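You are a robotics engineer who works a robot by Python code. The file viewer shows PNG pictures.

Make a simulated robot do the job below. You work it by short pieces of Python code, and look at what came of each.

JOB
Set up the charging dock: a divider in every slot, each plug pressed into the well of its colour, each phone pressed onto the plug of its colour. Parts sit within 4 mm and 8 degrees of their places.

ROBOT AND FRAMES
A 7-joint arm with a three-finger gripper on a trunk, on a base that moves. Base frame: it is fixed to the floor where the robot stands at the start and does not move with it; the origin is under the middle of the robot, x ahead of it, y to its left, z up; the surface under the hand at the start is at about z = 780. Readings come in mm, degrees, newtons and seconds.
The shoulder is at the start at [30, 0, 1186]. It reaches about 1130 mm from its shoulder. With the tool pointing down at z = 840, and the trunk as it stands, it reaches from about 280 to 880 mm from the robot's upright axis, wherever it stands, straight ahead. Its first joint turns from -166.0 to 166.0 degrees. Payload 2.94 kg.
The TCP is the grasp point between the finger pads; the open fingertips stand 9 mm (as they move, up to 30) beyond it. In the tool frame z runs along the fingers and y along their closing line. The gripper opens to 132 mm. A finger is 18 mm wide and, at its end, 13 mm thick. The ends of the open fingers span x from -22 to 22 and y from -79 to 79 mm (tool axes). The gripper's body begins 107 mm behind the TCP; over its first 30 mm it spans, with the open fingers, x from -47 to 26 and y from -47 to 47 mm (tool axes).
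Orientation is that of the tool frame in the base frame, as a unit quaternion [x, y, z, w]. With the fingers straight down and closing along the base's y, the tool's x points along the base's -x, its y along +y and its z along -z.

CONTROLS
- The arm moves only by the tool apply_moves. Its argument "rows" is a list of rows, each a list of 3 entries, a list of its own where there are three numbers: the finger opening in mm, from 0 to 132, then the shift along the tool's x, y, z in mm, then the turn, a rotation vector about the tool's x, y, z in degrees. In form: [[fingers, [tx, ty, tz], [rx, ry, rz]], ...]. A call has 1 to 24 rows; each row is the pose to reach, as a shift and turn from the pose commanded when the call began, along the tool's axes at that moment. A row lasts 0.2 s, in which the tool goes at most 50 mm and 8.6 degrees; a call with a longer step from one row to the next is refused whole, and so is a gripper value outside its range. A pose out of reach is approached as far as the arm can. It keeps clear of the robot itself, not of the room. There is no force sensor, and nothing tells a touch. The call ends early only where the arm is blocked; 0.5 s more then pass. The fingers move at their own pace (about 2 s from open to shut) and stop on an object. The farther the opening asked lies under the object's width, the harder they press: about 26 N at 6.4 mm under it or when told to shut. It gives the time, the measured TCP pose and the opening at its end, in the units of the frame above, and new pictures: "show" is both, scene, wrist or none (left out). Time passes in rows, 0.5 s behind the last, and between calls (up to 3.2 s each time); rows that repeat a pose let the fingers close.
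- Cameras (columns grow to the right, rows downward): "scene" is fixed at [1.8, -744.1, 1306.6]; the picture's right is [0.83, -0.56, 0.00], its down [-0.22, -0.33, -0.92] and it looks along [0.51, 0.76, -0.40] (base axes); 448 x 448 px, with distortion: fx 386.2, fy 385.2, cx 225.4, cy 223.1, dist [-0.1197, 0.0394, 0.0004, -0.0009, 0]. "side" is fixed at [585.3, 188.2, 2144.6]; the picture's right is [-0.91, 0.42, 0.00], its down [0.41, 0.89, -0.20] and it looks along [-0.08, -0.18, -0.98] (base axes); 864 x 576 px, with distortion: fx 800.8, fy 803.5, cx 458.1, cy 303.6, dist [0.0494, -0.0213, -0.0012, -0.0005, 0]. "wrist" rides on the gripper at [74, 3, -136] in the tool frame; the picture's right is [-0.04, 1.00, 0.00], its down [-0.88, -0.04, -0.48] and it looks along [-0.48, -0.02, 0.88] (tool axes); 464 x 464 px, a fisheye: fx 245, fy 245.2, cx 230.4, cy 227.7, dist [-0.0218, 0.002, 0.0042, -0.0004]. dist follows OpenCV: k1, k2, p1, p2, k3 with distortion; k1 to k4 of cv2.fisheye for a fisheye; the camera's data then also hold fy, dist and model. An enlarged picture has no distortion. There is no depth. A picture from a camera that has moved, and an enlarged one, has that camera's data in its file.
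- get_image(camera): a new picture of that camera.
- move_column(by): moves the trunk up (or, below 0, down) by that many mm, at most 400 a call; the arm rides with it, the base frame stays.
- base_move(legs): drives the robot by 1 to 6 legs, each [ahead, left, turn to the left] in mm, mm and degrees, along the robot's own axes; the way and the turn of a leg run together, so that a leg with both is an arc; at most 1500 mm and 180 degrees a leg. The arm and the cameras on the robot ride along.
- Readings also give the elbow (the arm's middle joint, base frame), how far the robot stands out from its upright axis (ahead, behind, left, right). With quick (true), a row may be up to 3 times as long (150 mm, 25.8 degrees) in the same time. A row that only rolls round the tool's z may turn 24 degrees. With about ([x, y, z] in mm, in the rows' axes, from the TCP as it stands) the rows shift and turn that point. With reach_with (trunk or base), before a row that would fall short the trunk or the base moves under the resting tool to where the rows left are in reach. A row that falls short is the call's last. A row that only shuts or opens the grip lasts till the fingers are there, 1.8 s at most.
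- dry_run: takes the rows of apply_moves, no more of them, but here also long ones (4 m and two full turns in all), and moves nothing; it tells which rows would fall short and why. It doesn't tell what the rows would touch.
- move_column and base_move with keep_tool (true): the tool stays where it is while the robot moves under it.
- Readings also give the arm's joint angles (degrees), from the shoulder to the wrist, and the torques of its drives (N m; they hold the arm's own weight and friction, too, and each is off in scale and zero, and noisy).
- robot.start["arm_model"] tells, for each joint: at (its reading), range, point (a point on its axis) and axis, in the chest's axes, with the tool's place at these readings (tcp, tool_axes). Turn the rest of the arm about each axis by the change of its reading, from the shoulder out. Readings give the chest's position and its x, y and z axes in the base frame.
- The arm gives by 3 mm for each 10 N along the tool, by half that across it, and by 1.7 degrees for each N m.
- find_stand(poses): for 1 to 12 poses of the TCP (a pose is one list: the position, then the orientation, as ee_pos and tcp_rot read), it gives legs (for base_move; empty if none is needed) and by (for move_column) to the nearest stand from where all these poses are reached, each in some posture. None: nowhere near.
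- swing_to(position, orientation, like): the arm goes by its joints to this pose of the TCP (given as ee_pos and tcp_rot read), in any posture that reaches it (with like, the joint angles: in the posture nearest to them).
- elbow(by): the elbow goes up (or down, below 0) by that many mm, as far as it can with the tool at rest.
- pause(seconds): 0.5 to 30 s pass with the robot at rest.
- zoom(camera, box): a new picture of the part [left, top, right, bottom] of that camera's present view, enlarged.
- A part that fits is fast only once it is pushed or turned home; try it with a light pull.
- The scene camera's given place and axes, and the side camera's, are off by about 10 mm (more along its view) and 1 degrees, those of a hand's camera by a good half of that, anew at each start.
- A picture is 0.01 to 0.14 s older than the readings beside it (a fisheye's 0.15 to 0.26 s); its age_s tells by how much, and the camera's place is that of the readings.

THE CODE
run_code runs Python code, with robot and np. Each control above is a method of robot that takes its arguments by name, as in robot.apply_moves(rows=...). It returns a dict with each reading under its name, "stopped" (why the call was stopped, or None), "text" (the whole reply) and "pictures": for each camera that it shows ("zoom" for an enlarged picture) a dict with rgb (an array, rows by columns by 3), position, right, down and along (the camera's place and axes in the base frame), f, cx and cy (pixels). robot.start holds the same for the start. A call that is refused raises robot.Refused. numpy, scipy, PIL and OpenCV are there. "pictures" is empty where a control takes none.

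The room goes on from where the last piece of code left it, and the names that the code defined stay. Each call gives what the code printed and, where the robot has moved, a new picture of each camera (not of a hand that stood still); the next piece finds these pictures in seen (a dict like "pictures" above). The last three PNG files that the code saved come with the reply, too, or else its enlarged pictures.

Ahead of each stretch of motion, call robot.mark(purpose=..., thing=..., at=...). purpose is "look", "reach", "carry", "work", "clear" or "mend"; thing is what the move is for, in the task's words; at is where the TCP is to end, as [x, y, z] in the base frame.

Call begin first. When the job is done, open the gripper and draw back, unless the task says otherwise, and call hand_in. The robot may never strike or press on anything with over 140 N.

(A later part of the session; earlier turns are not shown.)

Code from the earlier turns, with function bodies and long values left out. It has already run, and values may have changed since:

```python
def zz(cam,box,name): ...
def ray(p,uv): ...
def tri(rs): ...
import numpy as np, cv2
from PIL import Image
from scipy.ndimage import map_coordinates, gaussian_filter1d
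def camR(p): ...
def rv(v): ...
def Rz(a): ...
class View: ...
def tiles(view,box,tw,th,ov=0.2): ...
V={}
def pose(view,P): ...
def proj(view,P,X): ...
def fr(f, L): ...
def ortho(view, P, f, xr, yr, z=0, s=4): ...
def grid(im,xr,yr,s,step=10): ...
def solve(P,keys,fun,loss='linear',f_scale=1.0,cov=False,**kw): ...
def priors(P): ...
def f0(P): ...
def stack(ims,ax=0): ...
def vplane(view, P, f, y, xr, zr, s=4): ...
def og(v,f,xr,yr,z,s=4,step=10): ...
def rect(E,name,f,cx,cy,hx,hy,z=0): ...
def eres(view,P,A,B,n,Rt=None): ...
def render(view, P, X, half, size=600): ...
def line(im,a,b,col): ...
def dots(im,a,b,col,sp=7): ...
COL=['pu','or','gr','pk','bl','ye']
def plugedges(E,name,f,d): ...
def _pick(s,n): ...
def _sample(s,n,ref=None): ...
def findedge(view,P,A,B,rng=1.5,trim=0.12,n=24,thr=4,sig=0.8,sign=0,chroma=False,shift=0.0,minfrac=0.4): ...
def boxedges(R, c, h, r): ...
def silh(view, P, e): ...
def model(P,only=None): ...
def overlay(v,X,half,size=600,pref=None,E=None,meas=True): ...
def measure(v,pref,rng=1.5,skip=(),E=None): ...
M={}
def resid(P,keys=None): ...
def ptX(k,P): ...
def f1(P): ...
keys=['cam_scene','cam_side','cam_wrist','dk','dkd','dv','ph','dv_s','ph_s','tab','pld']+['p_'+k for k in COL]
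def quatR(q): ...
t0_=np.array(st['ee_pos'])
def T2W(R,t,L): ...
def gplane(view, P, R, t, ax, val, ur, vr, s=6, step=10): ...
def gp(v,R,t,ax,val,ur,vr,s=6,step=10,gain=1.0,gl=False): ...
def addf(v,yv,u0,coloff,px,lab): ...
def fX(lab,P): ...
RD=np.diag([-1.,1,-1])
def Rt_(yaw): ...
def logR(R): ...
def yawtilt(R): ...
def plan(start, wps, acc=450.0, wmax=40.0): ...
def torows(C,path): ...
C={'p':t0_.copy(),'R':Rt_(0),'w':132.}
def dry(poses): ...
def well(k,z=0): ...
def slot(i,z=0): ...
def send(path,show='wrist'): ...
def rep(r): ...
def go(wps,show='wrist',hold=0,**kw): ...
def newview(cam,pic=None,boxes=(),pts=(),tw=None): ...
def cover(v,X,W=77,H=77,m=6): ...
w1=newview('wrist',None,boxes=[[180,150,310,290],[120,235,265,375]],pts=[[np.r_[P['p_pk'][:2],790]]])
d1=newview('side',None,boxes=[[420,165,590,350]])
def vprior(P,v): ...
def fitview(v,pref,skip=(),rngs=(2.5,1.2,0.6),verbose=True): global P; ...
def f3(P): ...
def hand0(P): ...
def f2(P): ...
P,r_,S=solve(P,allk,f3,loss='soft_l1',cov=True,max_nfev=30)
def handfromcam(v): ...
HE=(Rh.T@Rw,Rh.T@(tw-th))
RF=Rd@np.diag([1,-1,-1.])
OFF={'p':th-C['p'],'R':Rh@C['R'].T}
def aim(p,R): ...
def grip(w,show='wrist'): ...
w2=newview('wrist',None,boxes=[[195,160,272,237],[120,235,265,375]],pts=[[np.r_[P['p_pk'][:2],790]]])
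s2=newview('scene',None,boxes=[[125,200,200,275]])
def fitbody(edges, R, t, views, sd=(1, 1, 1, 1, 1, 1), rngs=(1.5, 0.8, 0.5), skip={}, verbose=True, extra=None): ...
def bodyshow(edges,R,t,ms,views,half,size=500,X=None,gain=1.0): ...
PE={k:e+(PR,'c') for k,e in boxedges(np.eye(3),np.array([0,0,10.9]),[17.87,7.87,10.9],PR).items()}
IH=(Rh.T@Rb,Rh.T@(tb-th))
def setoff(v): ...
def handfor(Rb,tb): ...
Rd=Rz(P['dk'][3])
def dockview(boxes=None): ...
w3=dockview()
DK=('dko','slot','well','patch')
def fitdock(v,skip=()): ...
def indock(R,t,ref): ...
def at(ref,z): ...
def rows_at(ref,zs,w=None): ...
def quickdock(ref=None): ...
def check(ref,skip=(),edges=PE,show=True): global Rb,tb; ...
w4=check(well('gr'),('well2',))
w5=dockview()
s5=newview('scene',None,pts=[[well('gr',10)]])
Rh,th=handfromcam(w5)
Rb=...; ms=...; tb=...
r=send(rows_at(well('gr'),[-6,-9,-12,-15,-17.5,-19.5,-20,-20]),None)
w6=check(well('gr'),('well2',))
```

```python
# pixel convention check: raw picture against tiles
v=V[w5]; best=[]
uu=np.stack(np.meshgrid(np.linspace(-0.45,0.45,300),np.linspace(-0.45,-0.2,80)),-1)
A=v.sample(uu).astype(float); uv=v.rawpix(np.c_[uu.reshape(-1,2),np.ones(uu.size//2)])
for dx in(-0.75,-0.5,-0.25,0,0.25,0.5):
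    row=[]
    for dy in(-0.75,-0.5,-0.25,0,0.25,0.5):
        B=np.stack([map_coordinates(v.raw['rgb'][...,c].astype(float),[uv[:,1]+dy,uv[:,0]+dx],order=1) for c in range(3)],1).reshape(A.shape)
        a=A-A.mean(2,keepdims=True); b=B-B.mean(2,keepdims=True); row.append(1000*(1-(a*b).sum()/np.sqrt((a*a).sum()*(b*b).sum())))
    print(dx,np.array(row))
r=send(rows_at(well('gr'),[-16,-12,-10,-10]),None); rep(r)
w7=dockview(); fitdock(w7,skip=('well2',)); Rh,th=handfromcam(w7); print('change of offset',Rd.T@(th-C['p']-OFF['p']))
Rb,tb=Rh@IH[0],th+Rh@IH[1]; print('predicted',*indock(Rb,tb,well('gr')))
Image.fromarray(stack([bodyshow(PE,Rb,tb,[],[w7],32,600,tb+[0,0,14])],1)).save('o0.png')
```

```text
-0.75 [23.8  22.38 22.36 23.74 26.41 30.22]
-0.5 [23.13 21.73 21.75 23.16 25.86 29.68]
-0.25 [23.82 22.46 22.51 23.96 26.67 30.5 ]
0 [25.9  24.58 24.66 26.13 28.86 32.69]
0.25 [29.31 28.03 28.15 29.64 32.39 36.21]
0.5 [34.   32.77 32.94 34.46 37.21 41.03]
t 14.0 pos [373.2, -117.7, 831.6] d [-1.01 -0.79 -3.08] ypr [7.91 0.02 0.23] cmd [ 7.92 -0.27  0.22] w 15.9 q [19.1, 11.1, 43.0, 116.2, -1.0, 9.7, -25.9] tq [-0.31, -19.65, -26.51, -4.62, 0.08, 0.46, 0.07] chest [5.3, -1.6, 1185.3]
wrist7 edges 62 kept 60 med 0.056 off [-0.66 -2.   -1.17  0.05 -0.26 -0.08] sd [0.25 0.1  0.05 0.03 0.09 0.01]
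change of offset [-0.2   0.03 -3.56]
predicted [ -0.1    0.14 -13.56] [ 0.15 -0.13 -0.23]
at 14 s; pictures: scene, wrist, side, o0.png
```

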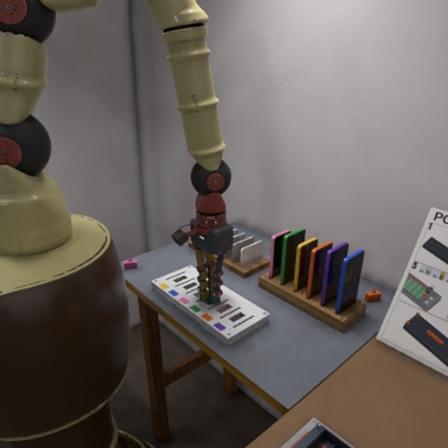

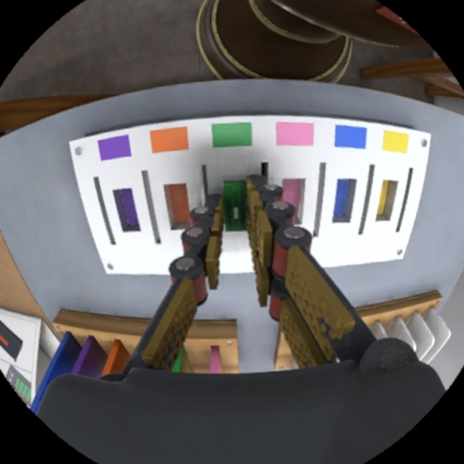

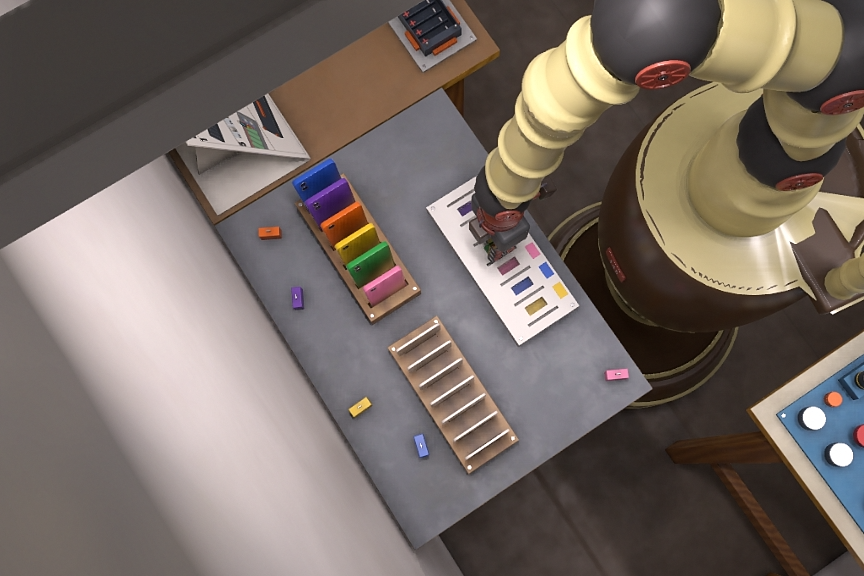

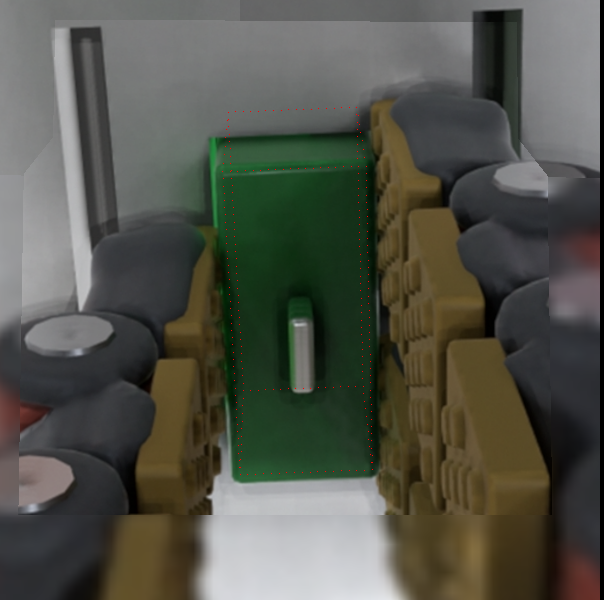

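```python
r=send(rows_at(well('gr'),[-8.3,-8.3]),None); rep(r)
# fix the half-pixel convention everywhere
def _add(s,p): s.tiles.append((p['rgb'],p['f'],p['cx']-0.5,p['cy']-0.5))
View.add=_add
for v in V.values():
    v.tiles=[(im,f,cx-0.5,cy-0.5) for im,f,cx,cy in v.tiles]
_rp=View.rawpix
View.rawpix=lambda s,X:_rp(s,X)-0.5
```

```text
t 14.7 pos [373.3, -119.4, 834.8] d [-0.91 -2.49 -1.58] ypr [ 7.91 -0.1   0.24] cmd [ 7.92 -0.27  0.22] w 15.9 q [19.1, 10.8, 42.9, 116.4, -1.0, 9.7, -26.0] tq [-0.02, -20.23, -28.44, -5.03, 0.16, 0.55, 0.07] chest [5.4, -1.6, 1185.5]
at 15 s; pictures: scene, wrist, side
```

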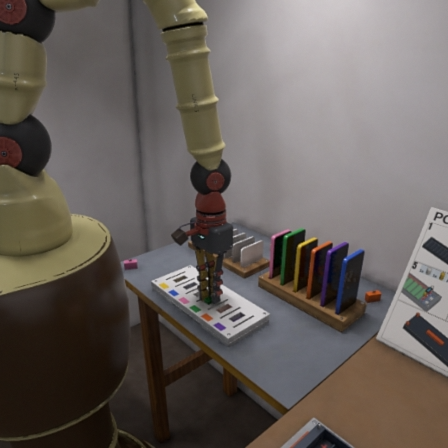

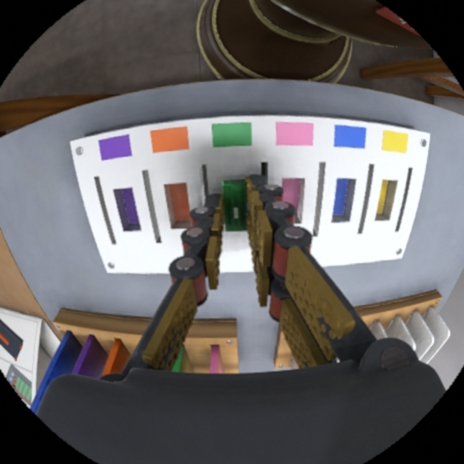

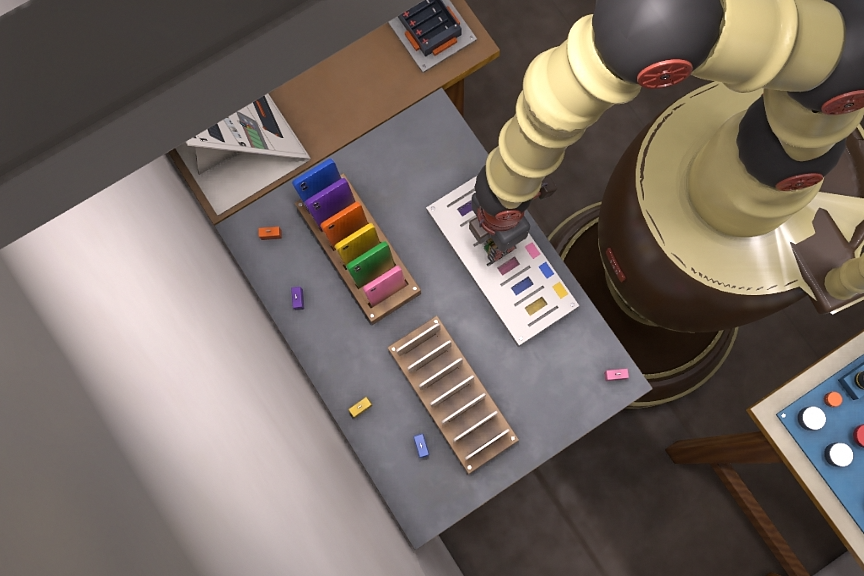

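```python
w8=dockview()
# re-measure old views with the new convention
for v,pref,skip in [('side0',DK,('slot4','slot5','slot6','well3','well4','well5','patch4','patch5','dko.y+')),('scene0',DK,()),('wrist0',DK,()),(d1,DK,()),
    ('side0',('P',),()),('scene0',('Por','Pgr','Ppk'),()),('wrist0',('Pgr','Ppk','Pbl','Pye'),()),(w1,DK+('Pgr','Ppk'),()),(w2,DK+('Ppk',),()),(w3,DK,('well2',))]:
    measure(v,pref,0.8,skip)
for k in [k for k in M if k[0] in (w4,w5,w6,w7)]: M.pop(k)
def f3(P): return np.r_[f2(P),np.concatenate([vprior(P,v)*[.7,.7,.7,1,1,1] for v in ['wrist0',w1,w2,w3]])]
allk=keys+['fg','h0']+['v_'+v for v in ['wrist0',w1,w2,w3]]
Pold=dict(P)
P,r_,S=solve(P,allk,f3,loss='cauchy',f_scale=1.5,cov=True,max_nfev=25)
for k in allk: print(k,P[k],S[k])
e,s=resid(P)
for v in V:
    k=[i for i,kk in enumerate(M) if kk[0]==v]
    if k: print(v,len(k),np.median(abs(e[k])).round(3),np.percentile(abs(e[k]),90).round(3))
Rh,th=hand0(P); th=th+Rh@P['h0']; Rw,tw=pose(V['wrist0'],P); HEold=HE; HE=(Rh.T@Rw,Rh.T@(tw-th)); print(HE[1],HEold[1],logR(HE[0]@HEold[0].T))
for v in [w3,w5,w7,w8]:
    fitdock(v,skip=('well2',)); Rh,th=handfromcam(v); print(v,indock(Rh@RD,th,well('gr')),th-V[v].C['p'])
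```

```text
cam_scene [ -5.41  -4.74 -25.41   0.36  -0.54  -0.42] [2.   1.23 0.96 0.03 0.09 0.04]
cam_side [ 1.39  5.67  0.46  0.13 -0.07 -0.05] [1.7  1.37 1.27 0.05 0.06 0.09]
cam_wrist [-2.43  1.77  5.81 -0.32  0.03 -0.12] [0.74 1.03 1.1  0.07 0.08 0.06]
dk [369.27 -97.87 803.14   8.34] [1.01 0.94 1.21 0.1 ]
dkd [ 62.01 145.03  42.    30.46   2.45  18.44   8.45 -49.98   8.03  13.06   0.12] [0.03 0.05 0.01 0.02 0.01 0.01 0.01 0.02 0.01 0.01 0.03]
dv [545.26  79.54 797.91   8.34] [0.96 0.93 1.27 0.12]
ph [ 588.79 -217.25  808.46    8.37] [1.12 0.95 1.28 0.13]
dv_s [ 42.96 116.96] [0.16 0.15]
ph_s [ 42.98 116.88] [0.2  0.19]
tab [779.23] [1.21]
pld [17.89  7.89 21.66] [0.02 0.02 0.11]
p_pu [ 718.36 -181.01   71.41] [1.08 0.99 0.3 ]
p_or [ 717.16 -308.14  -20.56] [1.2  1.   0.28]
p_gr [360.73 127.39 -67.53] [0.94 0.94 0.19]
p_pk [280.8  167.59 -19.93] [0.94 0.98 0.17]
p_bl [628.28 135.78  82.12] [0.94 0.94 0.34]
p_ye [694.7   35.32  10.42] [0.96 0.97 0.24]
fg [  8.97 -22.02 -48.44  66.4   68.09   9.  ] [0.3  0.42 0.41 0.19 0.28 0.1 ]
h0 [ 1.76 -0.18  0.07] [1.05 0.71 0.98]
v_wrist0 [ 0.59  0.01  0.09  0.03 -0.03  0.05] [0.78 0.86 0.57 0.06 0.07 0.06]
v_wrist1 [ 0.22  0.45  0.66  0.02  0.02 -0.02] [0.68 0.73 0.57 0.07 0.07 0.06]
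v_wrist2 [-0.18  0.14 -0.54 -0.07  0.01  0.02] [0.68 0.73 0.57 0.07 0.07 0.06]
v_wrist3 [-0.52 -1.17 -0.27 -0.03 -0.05 -0.03] [0.83 0.99 0.57 0.06 0.08 0.06]
scene0 85 0.056 0.154
side0 77 0.028 0.114
wrist0 91 0.048 0.104
wrist1 50 0.042 0.093
side1 80 0.026 0.067
wrist2 33 0.028 0.074
wrist3 65 0.035 0.233
[  69.51   -0.45 -131.06] [  69.67   -0.6  -131.58] [ 0.04 -0.04  0.02]
wrist3 edges 65 kept 63 med 0.035 off [-0.61 -1.18 -0.28 -0.03 -0.08 -0.03] sd [0.22 0.09 0.05 0.02 0.07 0.01]
wrist3 (array([-0.74, -0.83, 47.87]), array([-0.07,  0.06,  0.04])) [-1.78 -2.11  2.13]
wrist5 edges 65 kept 64 med 0.039 off [-0.21 -1.    2.42 -0.15 -0.06  0.04] sd [0.24 0.09 0.05 0.02 0.08 0.01]
wrist5 (array([-0.31,  0.62, 42.01]), array([-0.16,  0.19, -0.39])) [-2.08 -1.59  4.48]
wrist7 edges 62 kept 62 med 0.037 off [ 0.39 -1.23 -0.65  0.02 -0.04 -0.07] sd [0.24 0.1  0.05 0.03 0.08 0.01]
wrist7 (array([-0.22,  0.13, 29.99]), array([-0.  ,  0.23, -0.46])) [-2.13 -1.64 -1.55]
wrist8 edges 63 kept 62 med 0.043 off [-0.42 -0.46  0.05 -0.09 -0.05 -0.07] sd [0.24 0.1  0.05 0.03 0.08 0.01]
wrist8 (array([-0.32,  0.18, 31.15]), array([-0.08,  0.11, -0.46])) [-2.24 -1.61 -2.09]
at 15 s; pictures: 193_zoom.png, 194_zoom.png, 195_zoom.png
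```

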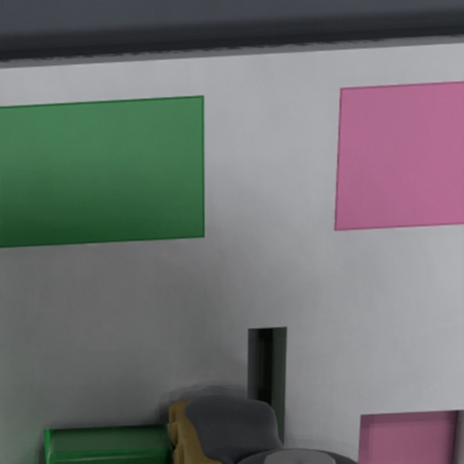

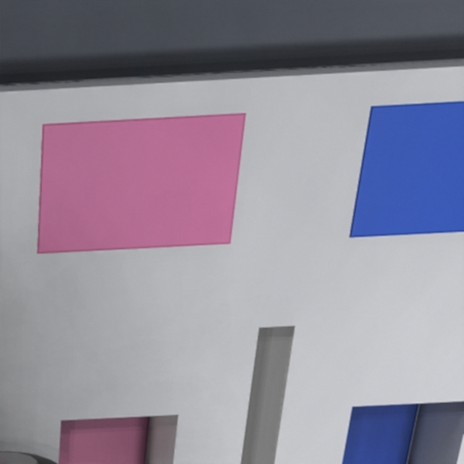

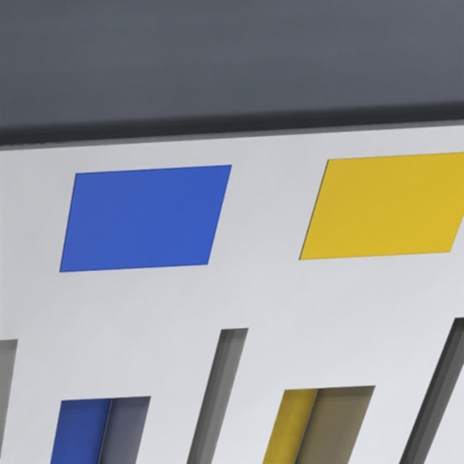

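```python
ims=[]
for v in [w3,w5,w7,w8]:
    Rh,th=handfromcam(v); ims.append(gp(v,Rh,th,2,21.6,(-22,30),(-11,11),22,2,gain=1.5))
Image.fromarray(stack(ims[2:])).save('o0.png')
s8=newview('scene',None,pts=[[well('gr',10)]])
Image.fromarray(gp(s8,RF,P['dk'][:3],0,-18,(0,42),(-16,6),22,2,gain=1.8,gl=True)).save('o1.png')
```

```text
at 15 s; pictures: o0.png, o1.png
```

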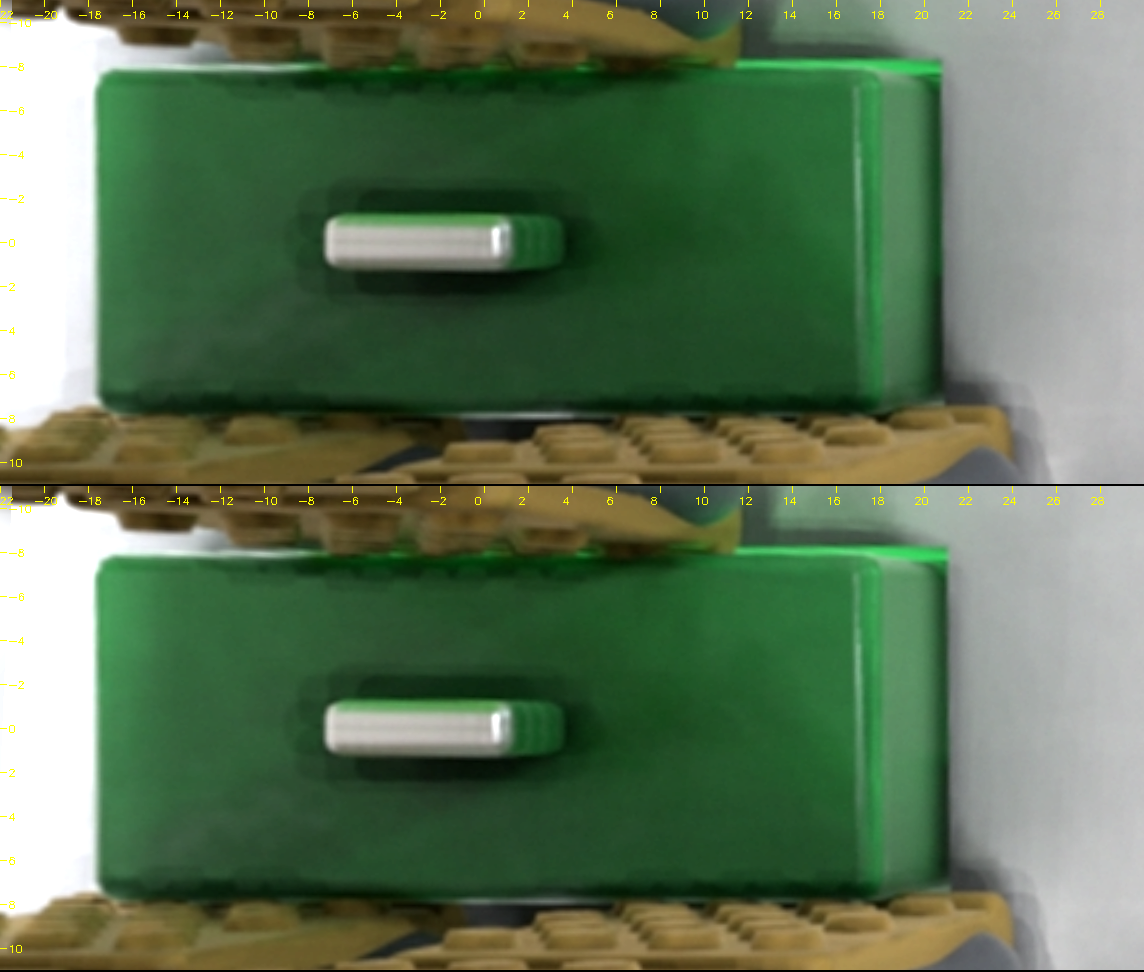

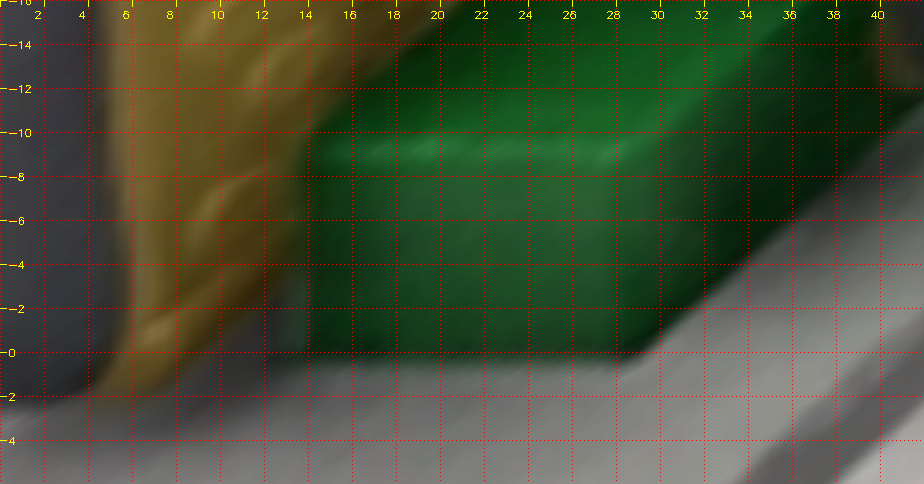

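```python
Rd=Rz(P['dk'][3]); TZ=P['tab'][0]
fitdock(w2); Rh,th=handfromcam(w2); p=P['p_gr']
Rb,tb,ms=fitbody(PE,Rz(p[2]),[p[0],p[1],TZ],[w2,s2],sd=(1,1,0.1,0.3,0.3,1),skip={s2:('x-+','x++','y-+')})
IH=(Rh.T@Rb,Rh.T@(tb-th)); print('in hand',IH[1],logR(IH[0]@RD))
Rh,th=handfromcam(w3); OFF['p']=np.r_[(handfromcam(w7)[1]-V[w7].C['p'])[:2],(th-V[w3].C['p'])[2]]
base=C['p'].copy()
r=send([(base+[0,0,-d],C['R'].copy(),C['w']) for d in [5,10,14,17,17.5,17.5]],None); rep(r)
def dockview(boxes=None):
    return newview('wrist',None,boxes=boxes or [[195,160,272,237],[85,110,385,187]])
def check(ref,skip=(),edges=None,show=True):
    global Rb,tb
    v=dockview(); fitdock(v,skip=skip); Rh,th=handfromcam(v)
    print('hand-cmd',th-C['p'],logR(Rh@C['R'].T),' change of offset',Rd.T@(th-C['p']-OFF['p']))
    Rb,tb=Rh@IH[0],th+Rh@IH[1]; print('hand',indock(Rh@RD,th,ref)[0],'predicted',*indock(Rb,tb,ref))
    if show: Image.fromarray(gp(v,Rh,th,2,21.6,(-22,30),(-11,11),22,2,gain=1.5)).save('o0.png')
    return v
w9=check(well('gr'),('well2',))
```

```text
wrist2 edges 28 kept 28 med 0.027 off [-0.37 -0.01 -0.42 -0.04 -0.04  0.03] sd [0.15 0.11 0.14 0.03 0.04 0.02]
body dx [-0.07 -0.47  0.08  0.19 -0.    0.01] sd [0.07 0.09 0.08 0.27 0.25 0.18]
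   wt2:x-+:0.01 wt2:x++:0.04 wt2:y--:0.01 wt2:y++:0.01 wt2:z--:0.02 wt2:z-+:0.11 se2:x--:-0.07 se2:y+-:-0.04 se2:z++:0.05
in hand [-0.27 -0.03 43.71] [ 0.03 -0.25 -0.2 ]
t 16.0 pos [373.4, -119.3, 832.4] d [-0.81 -2.39 13.52] ypr [7.91 0.02 0.23] cmd [ 7.92 -0.27  0.22] w 15.9 q [19.1, 11.7, 42.9, 115.4, -0.6, 10.1, -26.3] tq [-0.42, -10.17, -16.41, -7.17, 0.15, -2.05, 0.24] chest [0.6, 0.1, 1184.5]
wrist9 edges 62 kept 61 med 0.025 off [ 0.44 -0.33 -0.24 -0.01 -0.05  0.02] sd [0.22 0.09 0.05 0.03 0.08 0.01]
hand-cmd [-2.15 -1.7  14.14] [ 0.33 -0.01 -0.04]  change of offset [-0.04 -0.06 12.01]
hand [-0.25  0.07 29.88] predicted [ -0.11   0.08 -13.84] [ 0.02 -0.09 -0.26]
at 16 s; pictures: scene, wrist, side, o0.png
```

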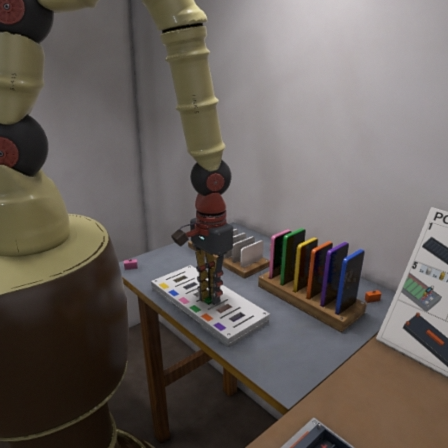

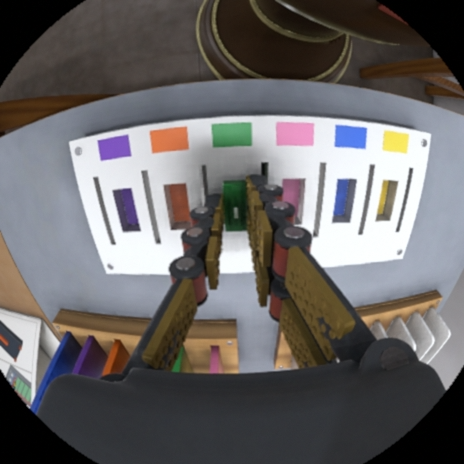

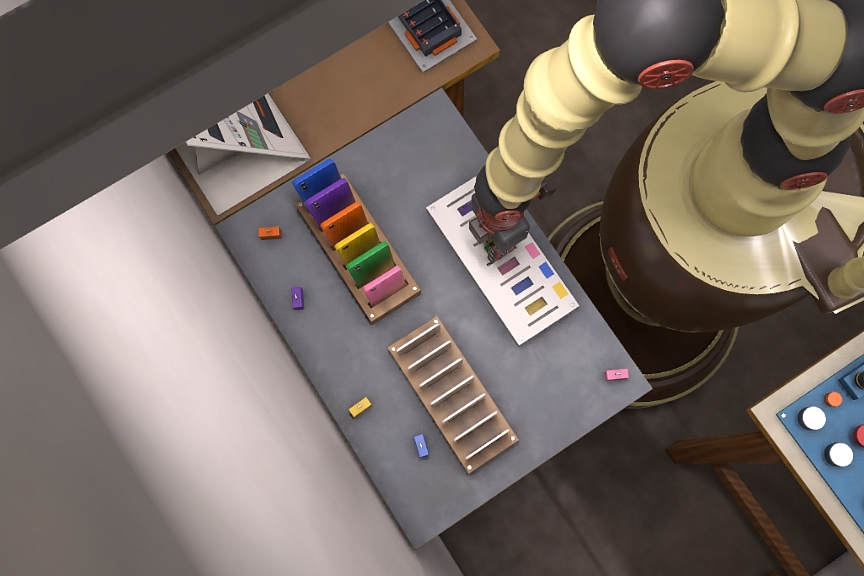

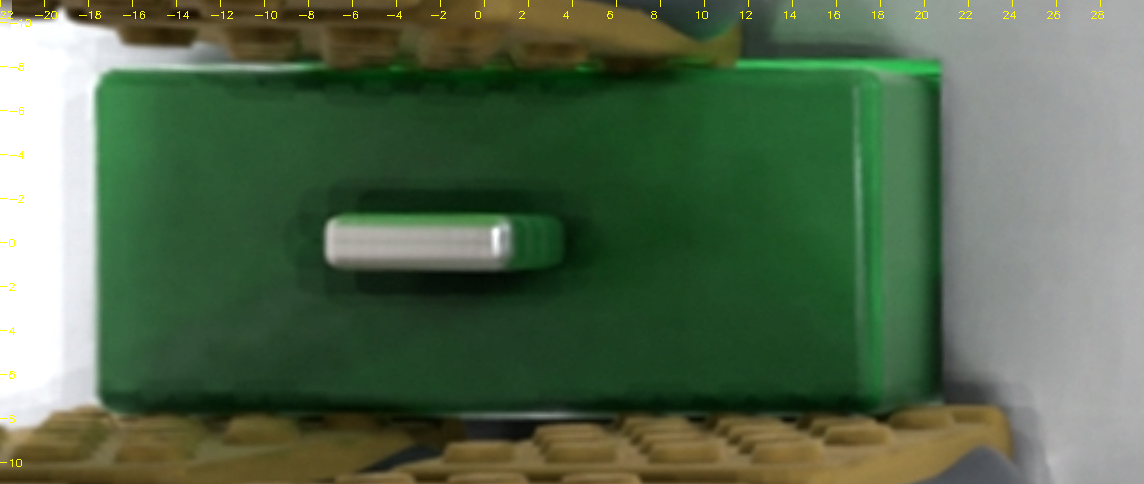

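```python
r=send([(base+[0,0,-d],C['R'].copy(),C['w']) for d in [11,5,1.5,0.2,0.2]],None); rep(r)
w10=check(well('gr'),('well2',))
```

```text
t 17.2 pos [373.2, -118.0, 834.7] d [-1.01 -1.09 -1.48] ypr [7.91 0.02 0.23] cmd [ 7.92 -0.27  0.22] w 15.9 q [19.1, 10.9, 43.0, 116.2, -1.1, 9.8, -25.8] tq [-0.02, -20.69, -29.29, -5.95, 0.19, 0.1, 0.07] chest [4.5, -0.6, 1185.5]
wrist10 edges 63 kept 61 med 0.026 off [-0.48 -0.08 -1.    0.   -0.03  0.01] sd [0.22 0.09 0.05 0.03 0.08 0.01]
hand-cmd [-2.09 -1.66 -2.2 ] [ 0.24  0.13 -0.04]  change of offset [ 0.03 -0.02 -4.34]
hand [-0.19  0.1  30.83] predicted [ -0.15   0.06 -12.88] [-0.05  0.06 -0.25]
at 17 s; pictures: scene, wrist, side, o0.png
```

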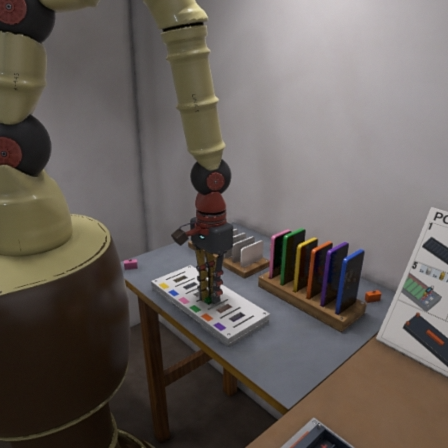

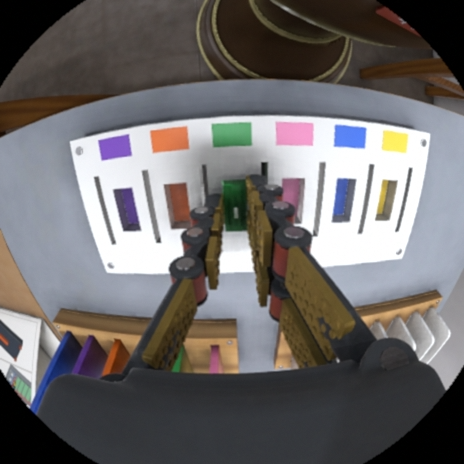

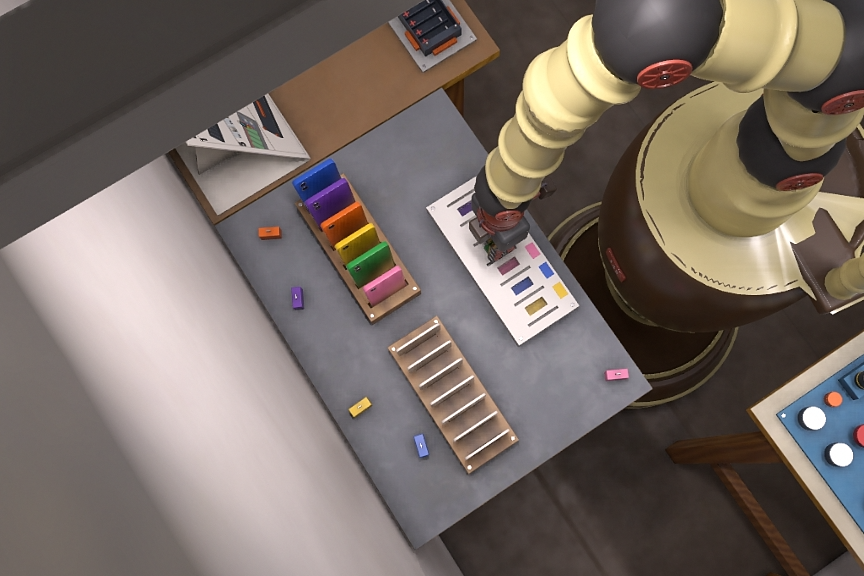

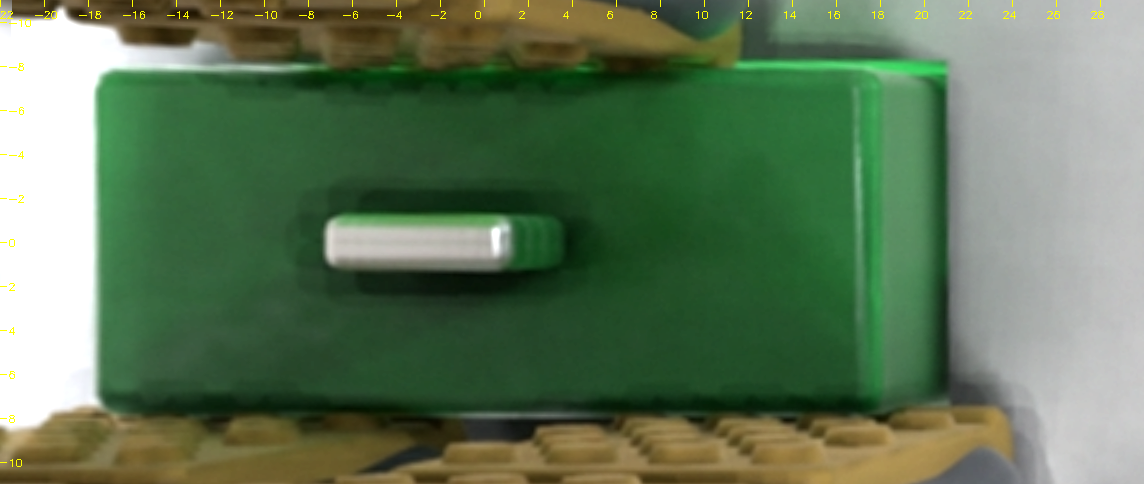

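```python
OD=[]  # free-air offsets: (commanded pos, commanded R, position offset, rotation offset)
def noteoff(v):
    Rh,th=handfromcam(v); c=V[v].C; OD.append((c['p'].copy(),c['R'].copy(),th-c['p'],logR(Rh@c['R'].T))); print('offset at',c['p'],OD[-1][2],OD[-1][3]); return Rh,th
for v in ['wrist0']: V[v].C={'p':t0_.copy(),'R':Rt_(0)}
for v in ['wrist0',w1,w2,w3]: noteoff(v)
def guessoff(p,R=None):
    # gaussian-process guess of the offset at a pose
    X=np.array([o[0] for o in OD]); Y=np.array([np.r_[o[2],o[3]] for o in OD]); A=np.array([yawtilt(o[1])[0] for o in OD]); a=8.3 if R is None else yawtilt(R)[0]
    k=lambda X1,A1,X2,A2: 1.0*np.exp(-(((X1[:,None]-X2[None])/[300,300,400])**2).sum(2)/2)+0.1*np.exp(-((A1[:,None]-A2[None])/60)**2/2)
    m=Y.mean(0); y=m+(k(np.array([p],float),np.array([a]),X,A)@np.linalg.solve(k(X,A,X,A)+0.08*np.eye(len(X)),Y-m))[0]
    OFF['p']=y[:3]; OFF['R']=rv(y[3:]); return y
r=send([(base+[0,0,-d],C['R'].copy(),C['w']) for d in [5,10,13,13,8,4]],None); rep(r)
w11=check(well('gr'),('well2',),show=False)
```

```text
offset at [ 469.4   82.3 1125.4] [-1.1  -0.03  0.06] [0.03 0.08 0.05]
offset at [361.48 127.4  852.  ] [-0.79 -0.55  1.91] [-0.11  0.13  0.16]
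offset at [361.32 128.19 821.59] [-1.21 -0.89  1.44] [ 0.15  0.04 -0.06]
offset at [ 373.49 -117.46  848.88] [-1.78 -2.11  2.13] [0.16 0.02 0.2 ]
t 18.7 pos [372.8, -118.0, 832.3] d [-1.41 -1.09 -0.08] ypr [7.8  0.13 0.22] cmd [ 7.92 -0.27  0.22] w 15.9 q [19.1, 11.2, 43.0, 115.9, -0.9, 10.0, -26.1] tq [-0.38, -19.89, -29.07, -7.86, 0.11, -0.59, 0.08] chest [4.1, 0.7, 1185.3]
wrist11 edges 62 kept 62 med 0.026 off [-0.6  -0.7  -0.02 -0.1  -0.08  0.07] sd [0.22 0.09 0.05 0.03 0.08 0.01]
hand-cmd [-2.07 -1.71  0.71] [ 0.32  0.11 -0.05]  change of offset [ 0.04 -0.07 -1.43]
hand [-0.17  0.05 29.94] predicted [ -0.12   0.07 -13.77] [ 0.03  0.03 -0.27]
at 19 s; pictures: scene, wrist, side, 221_zoom.png, 222_zoom.png, 223_zoom.png
```

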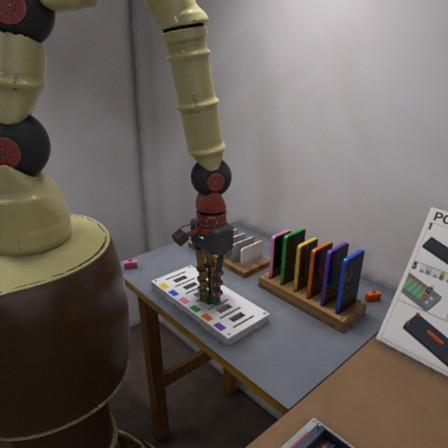

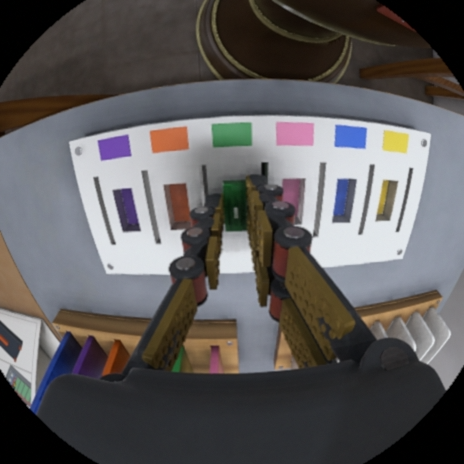

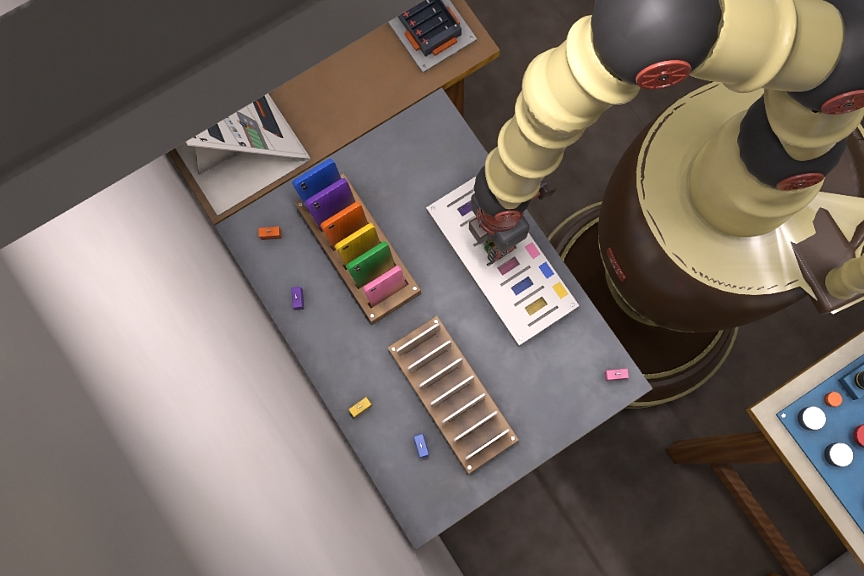

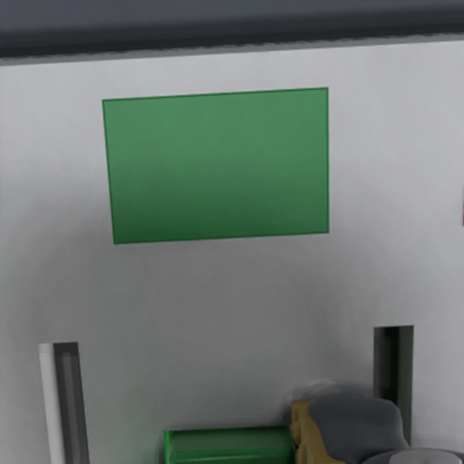

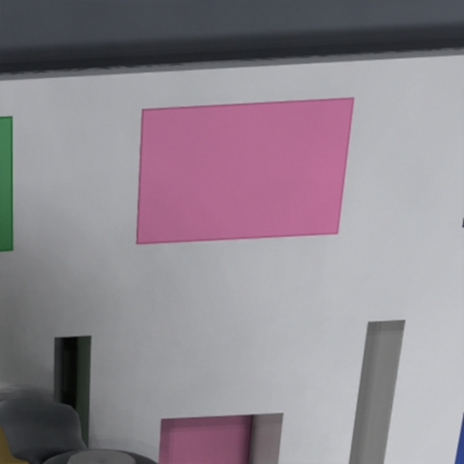

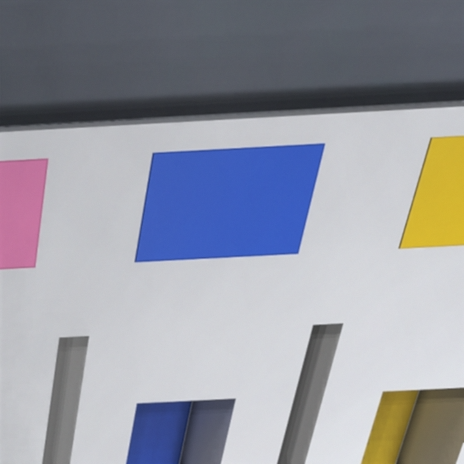

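```python
assert (Rb is not None) and indock(Rb,tb,well('gr'))[0][2]<-13.5
GZ=16.6+29.1   # TCP height over the table for a grip on the plug's top 5.4 mm
def release(w,thing):
    robot.mark(purpose='clear',thing=thing,at=[float(x) for x in C['p']+[0,0,40]])
    return send([(C['p'].copy(),C['R'].copy(),w)],None)
def toplug(k,name,yaw=None,via=(),up=45,high=45):
    p=P['p_'+k]; R=Rt_(p[2] if yaw is None else yaw); tgt=np.r_[p[:2],TZ+GZ]; print('guess',guessoff(tgt,R)); a=aim(tgt,R)
    robot.mark(purpose='reach',thing=name,at=[float(x) for x in tgt])
    wps=[dict(p=C['p']+[0,0,up],w=28,b=30)]+list(via)+[dict(p=a['p']+[0,0,high],R=a['R'],w=28,b=30),dict(**a,v=110)]
    return go(wps,show=None)
release(26,'green plug')
r=toplug('pk','pink plug')
def plugview(k):
    return newview('wrist',None,boxes=[[195,160,272,237]])
w12=newview('wrist',None,boxes=[[195,160,272,237]])
fitview(w12,('Ppk',),rngs=(3,1.2,0.6)); Rh,th=noteoff(w12)
p=P['p_pk']; print('plug in hand',Rh.T@(np.r_[p[:2],TZ]-th),logR(Rh.T@Rz(p[2])@RD))
Image.fromarray(overlay(w12,T2W(Rh,th,[0,0,30]),35,600,('Ppk',))).save('o0.png')
```

```text
guess [-1.04 -0.77  1.66  0.03  0.08  0.05]
12 rows t 22.6 pos [280.9, 168.2, 825.0] d [-0.94 -0.16  1.73] ypr [-20.04  -0.11  -0.02] cmd [-19.99  -0.    -0.08] w 27.0 q [-33.7, 6.0, 48.7, 121.6, -1.0, 3.6, 54.8] tq [0.02, -15.07, -22.71, -3.07, 0.09, -0.09, 0.06] chest [3.0, 2.0, 1186.4]
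wrist12 edges 6 kept 6 med 0.022 off [ 0.21  0.89 -0.43 -0.08  0.09  0.08] sd [0.97 0.84 0.54 0.27 0.32 0.19]
offset at [281.84 168.36 823.27] [-1.73  0.55  0.86] [-0.02  0.11  0.05]
plug in hand [-1.11 -0.96 44.9 ] [-0.06 -0.01  0.  ]
at 23 s; pictures: scene, wrist, side, o0.png
```

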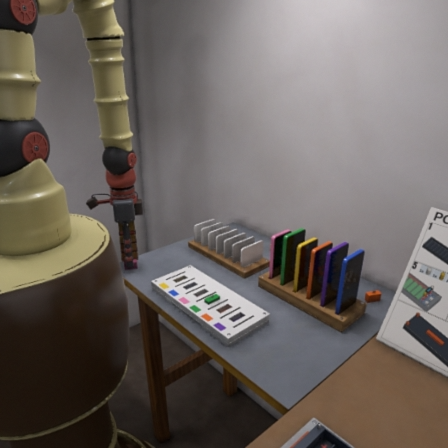

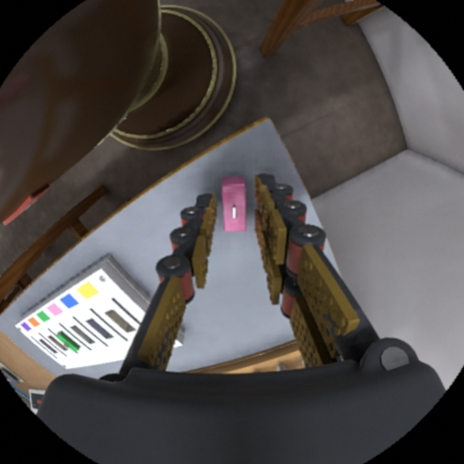

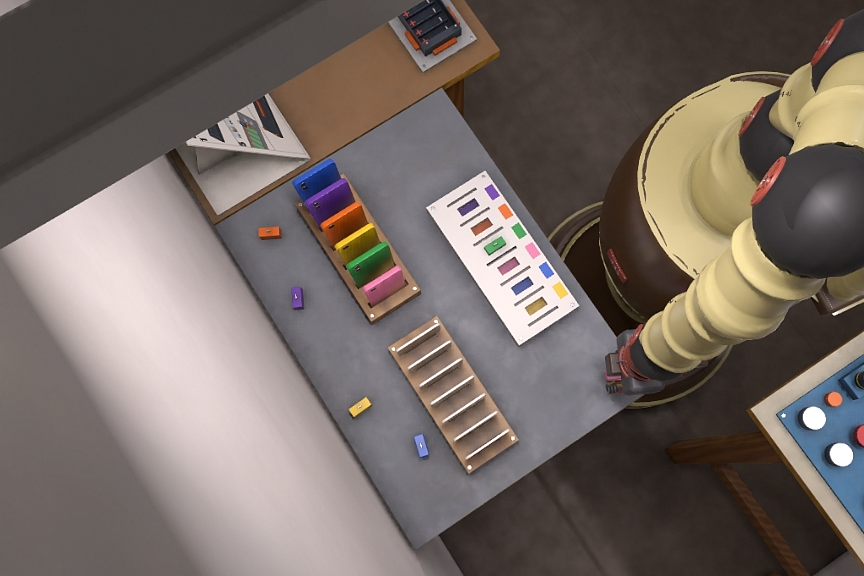

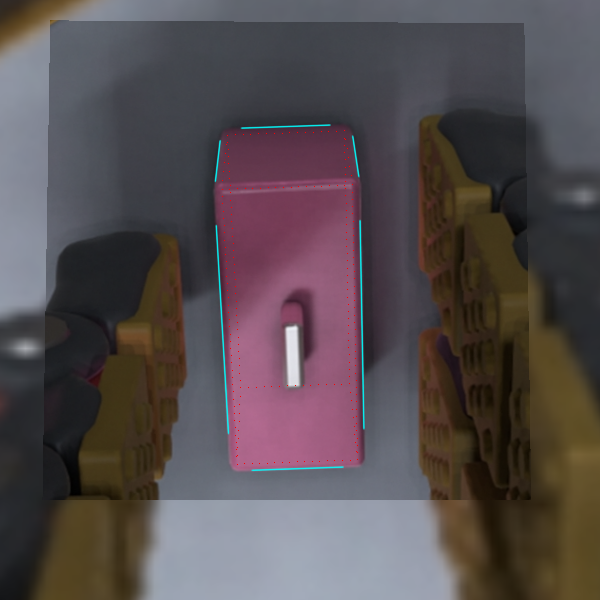

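```python
def closeon(dx=0,dy=0,dz=0,w=8):
    p=C['p']+C['R']@[dx,dy,dz]
    path=[(p,C['R'].copy(),C['w']-4),(p,C['R'].copy(),w)] if max(abs(dx),abs(dy),abs(dz))>0 else [(p,C['R'].copy(),w)]
    r=send(path,None); rep(r); return r
r=closeon(-0.8,-0.9,0)
def pluginhand(z0,extra=()):
    global IH
    v=newview('wrist',None,boxes=[[195,160,272,237]]); Rh,th=handfromcam(v)
    Rb,tb,ms=fitbody(PE,Rh@RD,T2W(Rh,th,[0,0,z0]),[v],sd=(2,0.6,0.7,0.5,0.5,0.6),rngs=(2,1,0.5))
    IH=(Rh.T@Rb,Rh.T@(tb-th)); print('in hand',IH[1],logR(IH[0]@RD))
    Image.fromarray(bodyshow(PE,Rb,tb,ms,[v],30,500,tb+[0,0,14])).save('o0.png'); return v
w13=pluginhand(44.9)
s9=newview('scene',None,pts=[[well('gr',10)]]); d9=newview('side',None,pts=[[well('gr',10)]])
PT={k:e for k,e in PE.items() if k in('x-+','x++','y-+','y++')}
Rg,tg,ms=fitbody(PT,Rd,well('gr',-14),[s9,d9],sd=(.4,.4,1,.5,.5,.5),rngs=(0.8,0.5)); print('green',indock(Rg,tg,well('gr')))
Image.fromarray(bodyshow(PE,Rg,tg,ms,[s9,d9],28,500,tg+[0,0,18],gain=1.4)).save('o1.png')
```

```text
t 24.2 pos [280.5, 166.9, 824.3] d [-1.78 -0.34  1.03] ypr [-20.04  -0.23  -0.04] cmd [-19.99  -0.    -0.08] w 16.1 q [-33.5, 6.0, 48.8, 121.6, -1.0, 3.5, 54.6] tq [0.38, -14.5, -21.73, -2.95, 0.06, -0.01, 0.08] chest [3.1, 2.0, 1186.4]
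body dx [ 0.61 -0.04  0.32  0.06 -0.09 -0.1 ] sd [0.17 0.1  0.39 0.34 0.49 0.23]
   w13:x-+:0.03 w13:x++:0.09 w13:y--:-0.03 w13:y++:-0.02 w13:z--:0.06 w13:z-+:0.10
in hand [-0.61 -0.04 44.58] [-0.06 -0.09  0.1 ]
body dx [-0.08 -0.04  0.01 -0.05  0.11 -0.37] sd [0.12 0.16 0.11 0.44 0.35 0.28]
   se6:x++:-0.01 se6:y++:0.00 se2:x-+:-0.00 se2:y-+:0.01
green (array([ -0.08,  -0.04, -13.99]), array([-0.05,  0.11, -0.37]))
at 24 s; pictures: scene, wrist, side, o0.png, o1.png
```

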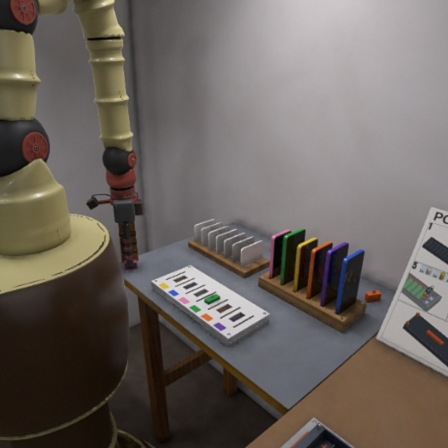

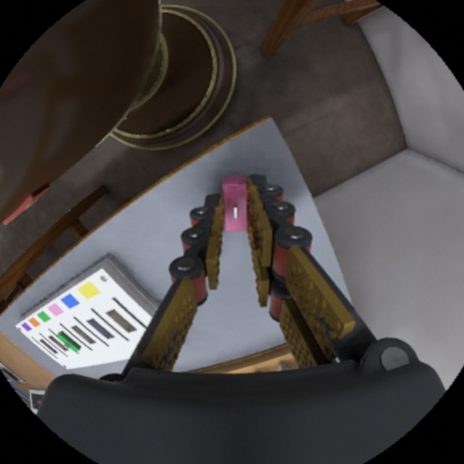

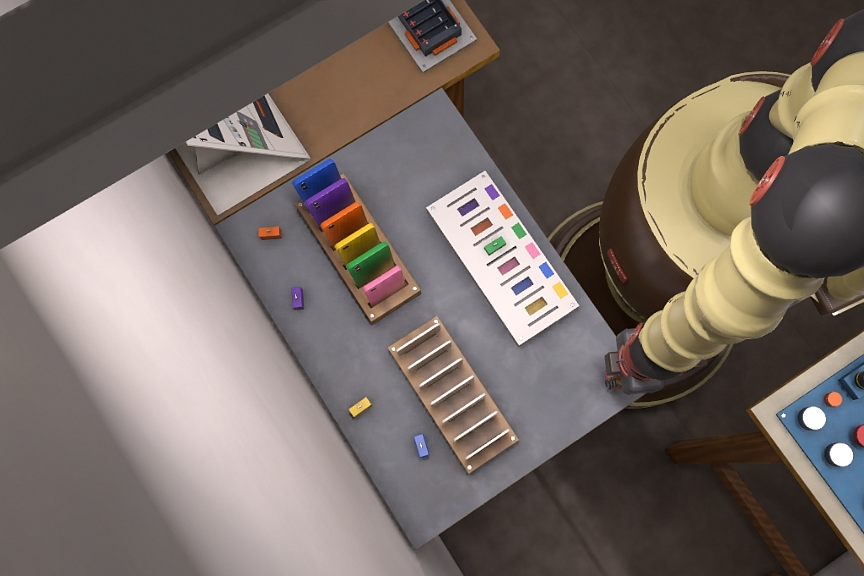

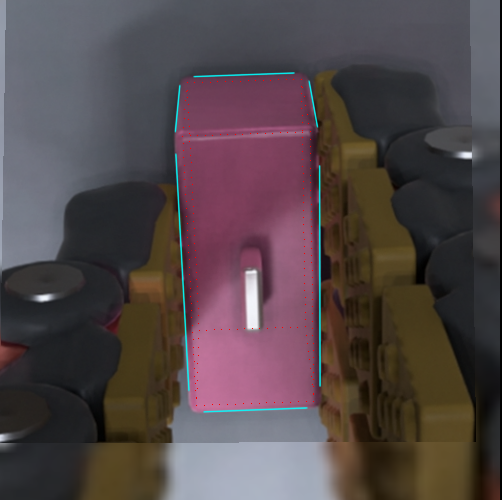

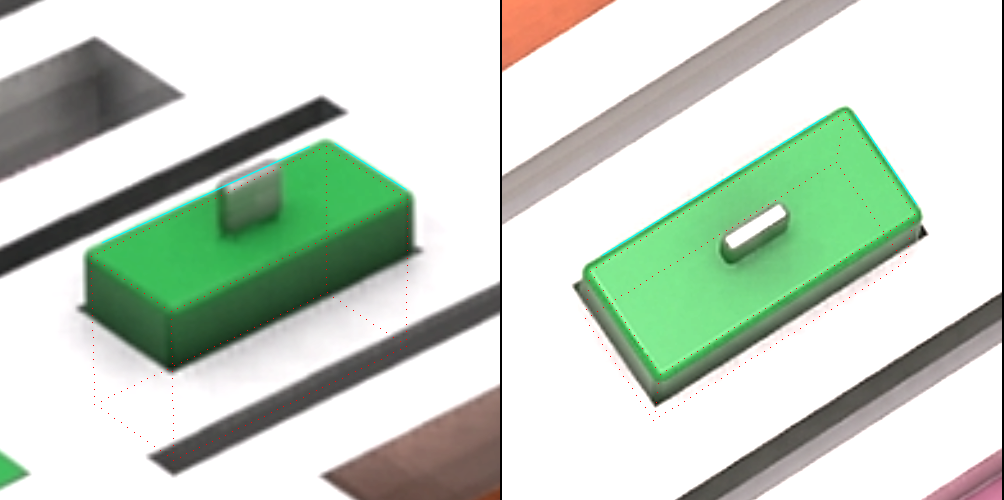

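```python
def plugtowell(k,name,via=(),up=58,high=34):
    tgt,R=handfor(Rd,well(k,3.5)); print('guess',guessoff(tgt,R)); a=aim(tgt,R)
    robot.mark(purpose='carry',thing=name,at=[float(x) for x in tgt-[0,0,17.5]])
    r=go([dict(p=C['p']+[0,0,up],b=32)]+list(via)+[dict(p=a['p']+[0,0,high],R=a['R'],b=25),dict(**a,v=90)],show=None,hold=1)
    return hoverplug(k)
def hoverplug(k):
    global IH,Rb,tb
    v=dockview(); fitdock(v,skip=(f'well{COL.index(k)}',)+tuple(f'well{COL.index(j)}' for j in DONE)); Rh,th=noteoff(v); setoff(v)
    Rb,tb=Rh@IH[0],th+Rh@IH[1]; print('predicted',*indock(Rb,tb,well(k)))
    s=newview('scene',None,pts=[[well(k,10)]])
    Rb,tb,ms=fitbody(PE,Rb,tb,[v,s],sd=(0.5,0.3,0.5,0.4,0.5,0.4),rngs=(0.7,0.5),skip={s:('x-+','x++','y++')})
    print('measured',*indock(Rb,tb,well(k))); IH=(Rh.T@Rb,Rh.T@(tb-th))
    Image.fromarray(bodyshow(PE,Rb,tb,ms,[v,s],32,500,tb+[0,0,12])).save('o0.png'); return v
DONE=['gr']
v=plugtowell('pk','pink plug')
```

```text
guess [-1.65 -1.69  1.89  0.13  0.03  0.16]
12 rows t 26.9 pos [364.8, -76.2, 850.7] d [-2.52 -0.8   1.36] ypr [8.38 0.01 0.11] cmd [ 8.27 -0.2   0.08] w 16.1 q [13.1, 7.0, 43.9, 118.9, 0.1, 10.0, -21.5] tq [0.51, -15.65, -23.84, -5.01, 0.07, -0.03, 0.06] chest [3.8, 1.3, 1187.8]
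wrist14 edges 61 kept 60 med 0.032 off [ 1.   -1.12 -0.72 -0.07  0.04 -0.  ] sd [0.26 0.11 0.05 0.03 0.08 0.01]
offset at [367.32 -75.4  849.34] [-2.04 -0.97  1.78] [0.24 0.15 0.06]
predicted [-0.37  0.86  3.38] [ 0.13  0.1  -0.1 ]
body dx [ 0.25 -0.08 -0.48 -0.18  0.39 -0.03] sd [0.14 0.1  0.19 0.31 0.56 0.17]
   w14:x-+:0.02 w14:x++:0.08 w14:y--:-0.02 w14:y++:0.04 w14:z--:0.08 w14:z-+:0.04 se7:x--:0.11 se7:z-+:0.66
measured [-0.12  0.79  2.9 ] [-0.05  0.49 -0.14]
at 27 s; pictures: scene, wrist, side, o0.png
```

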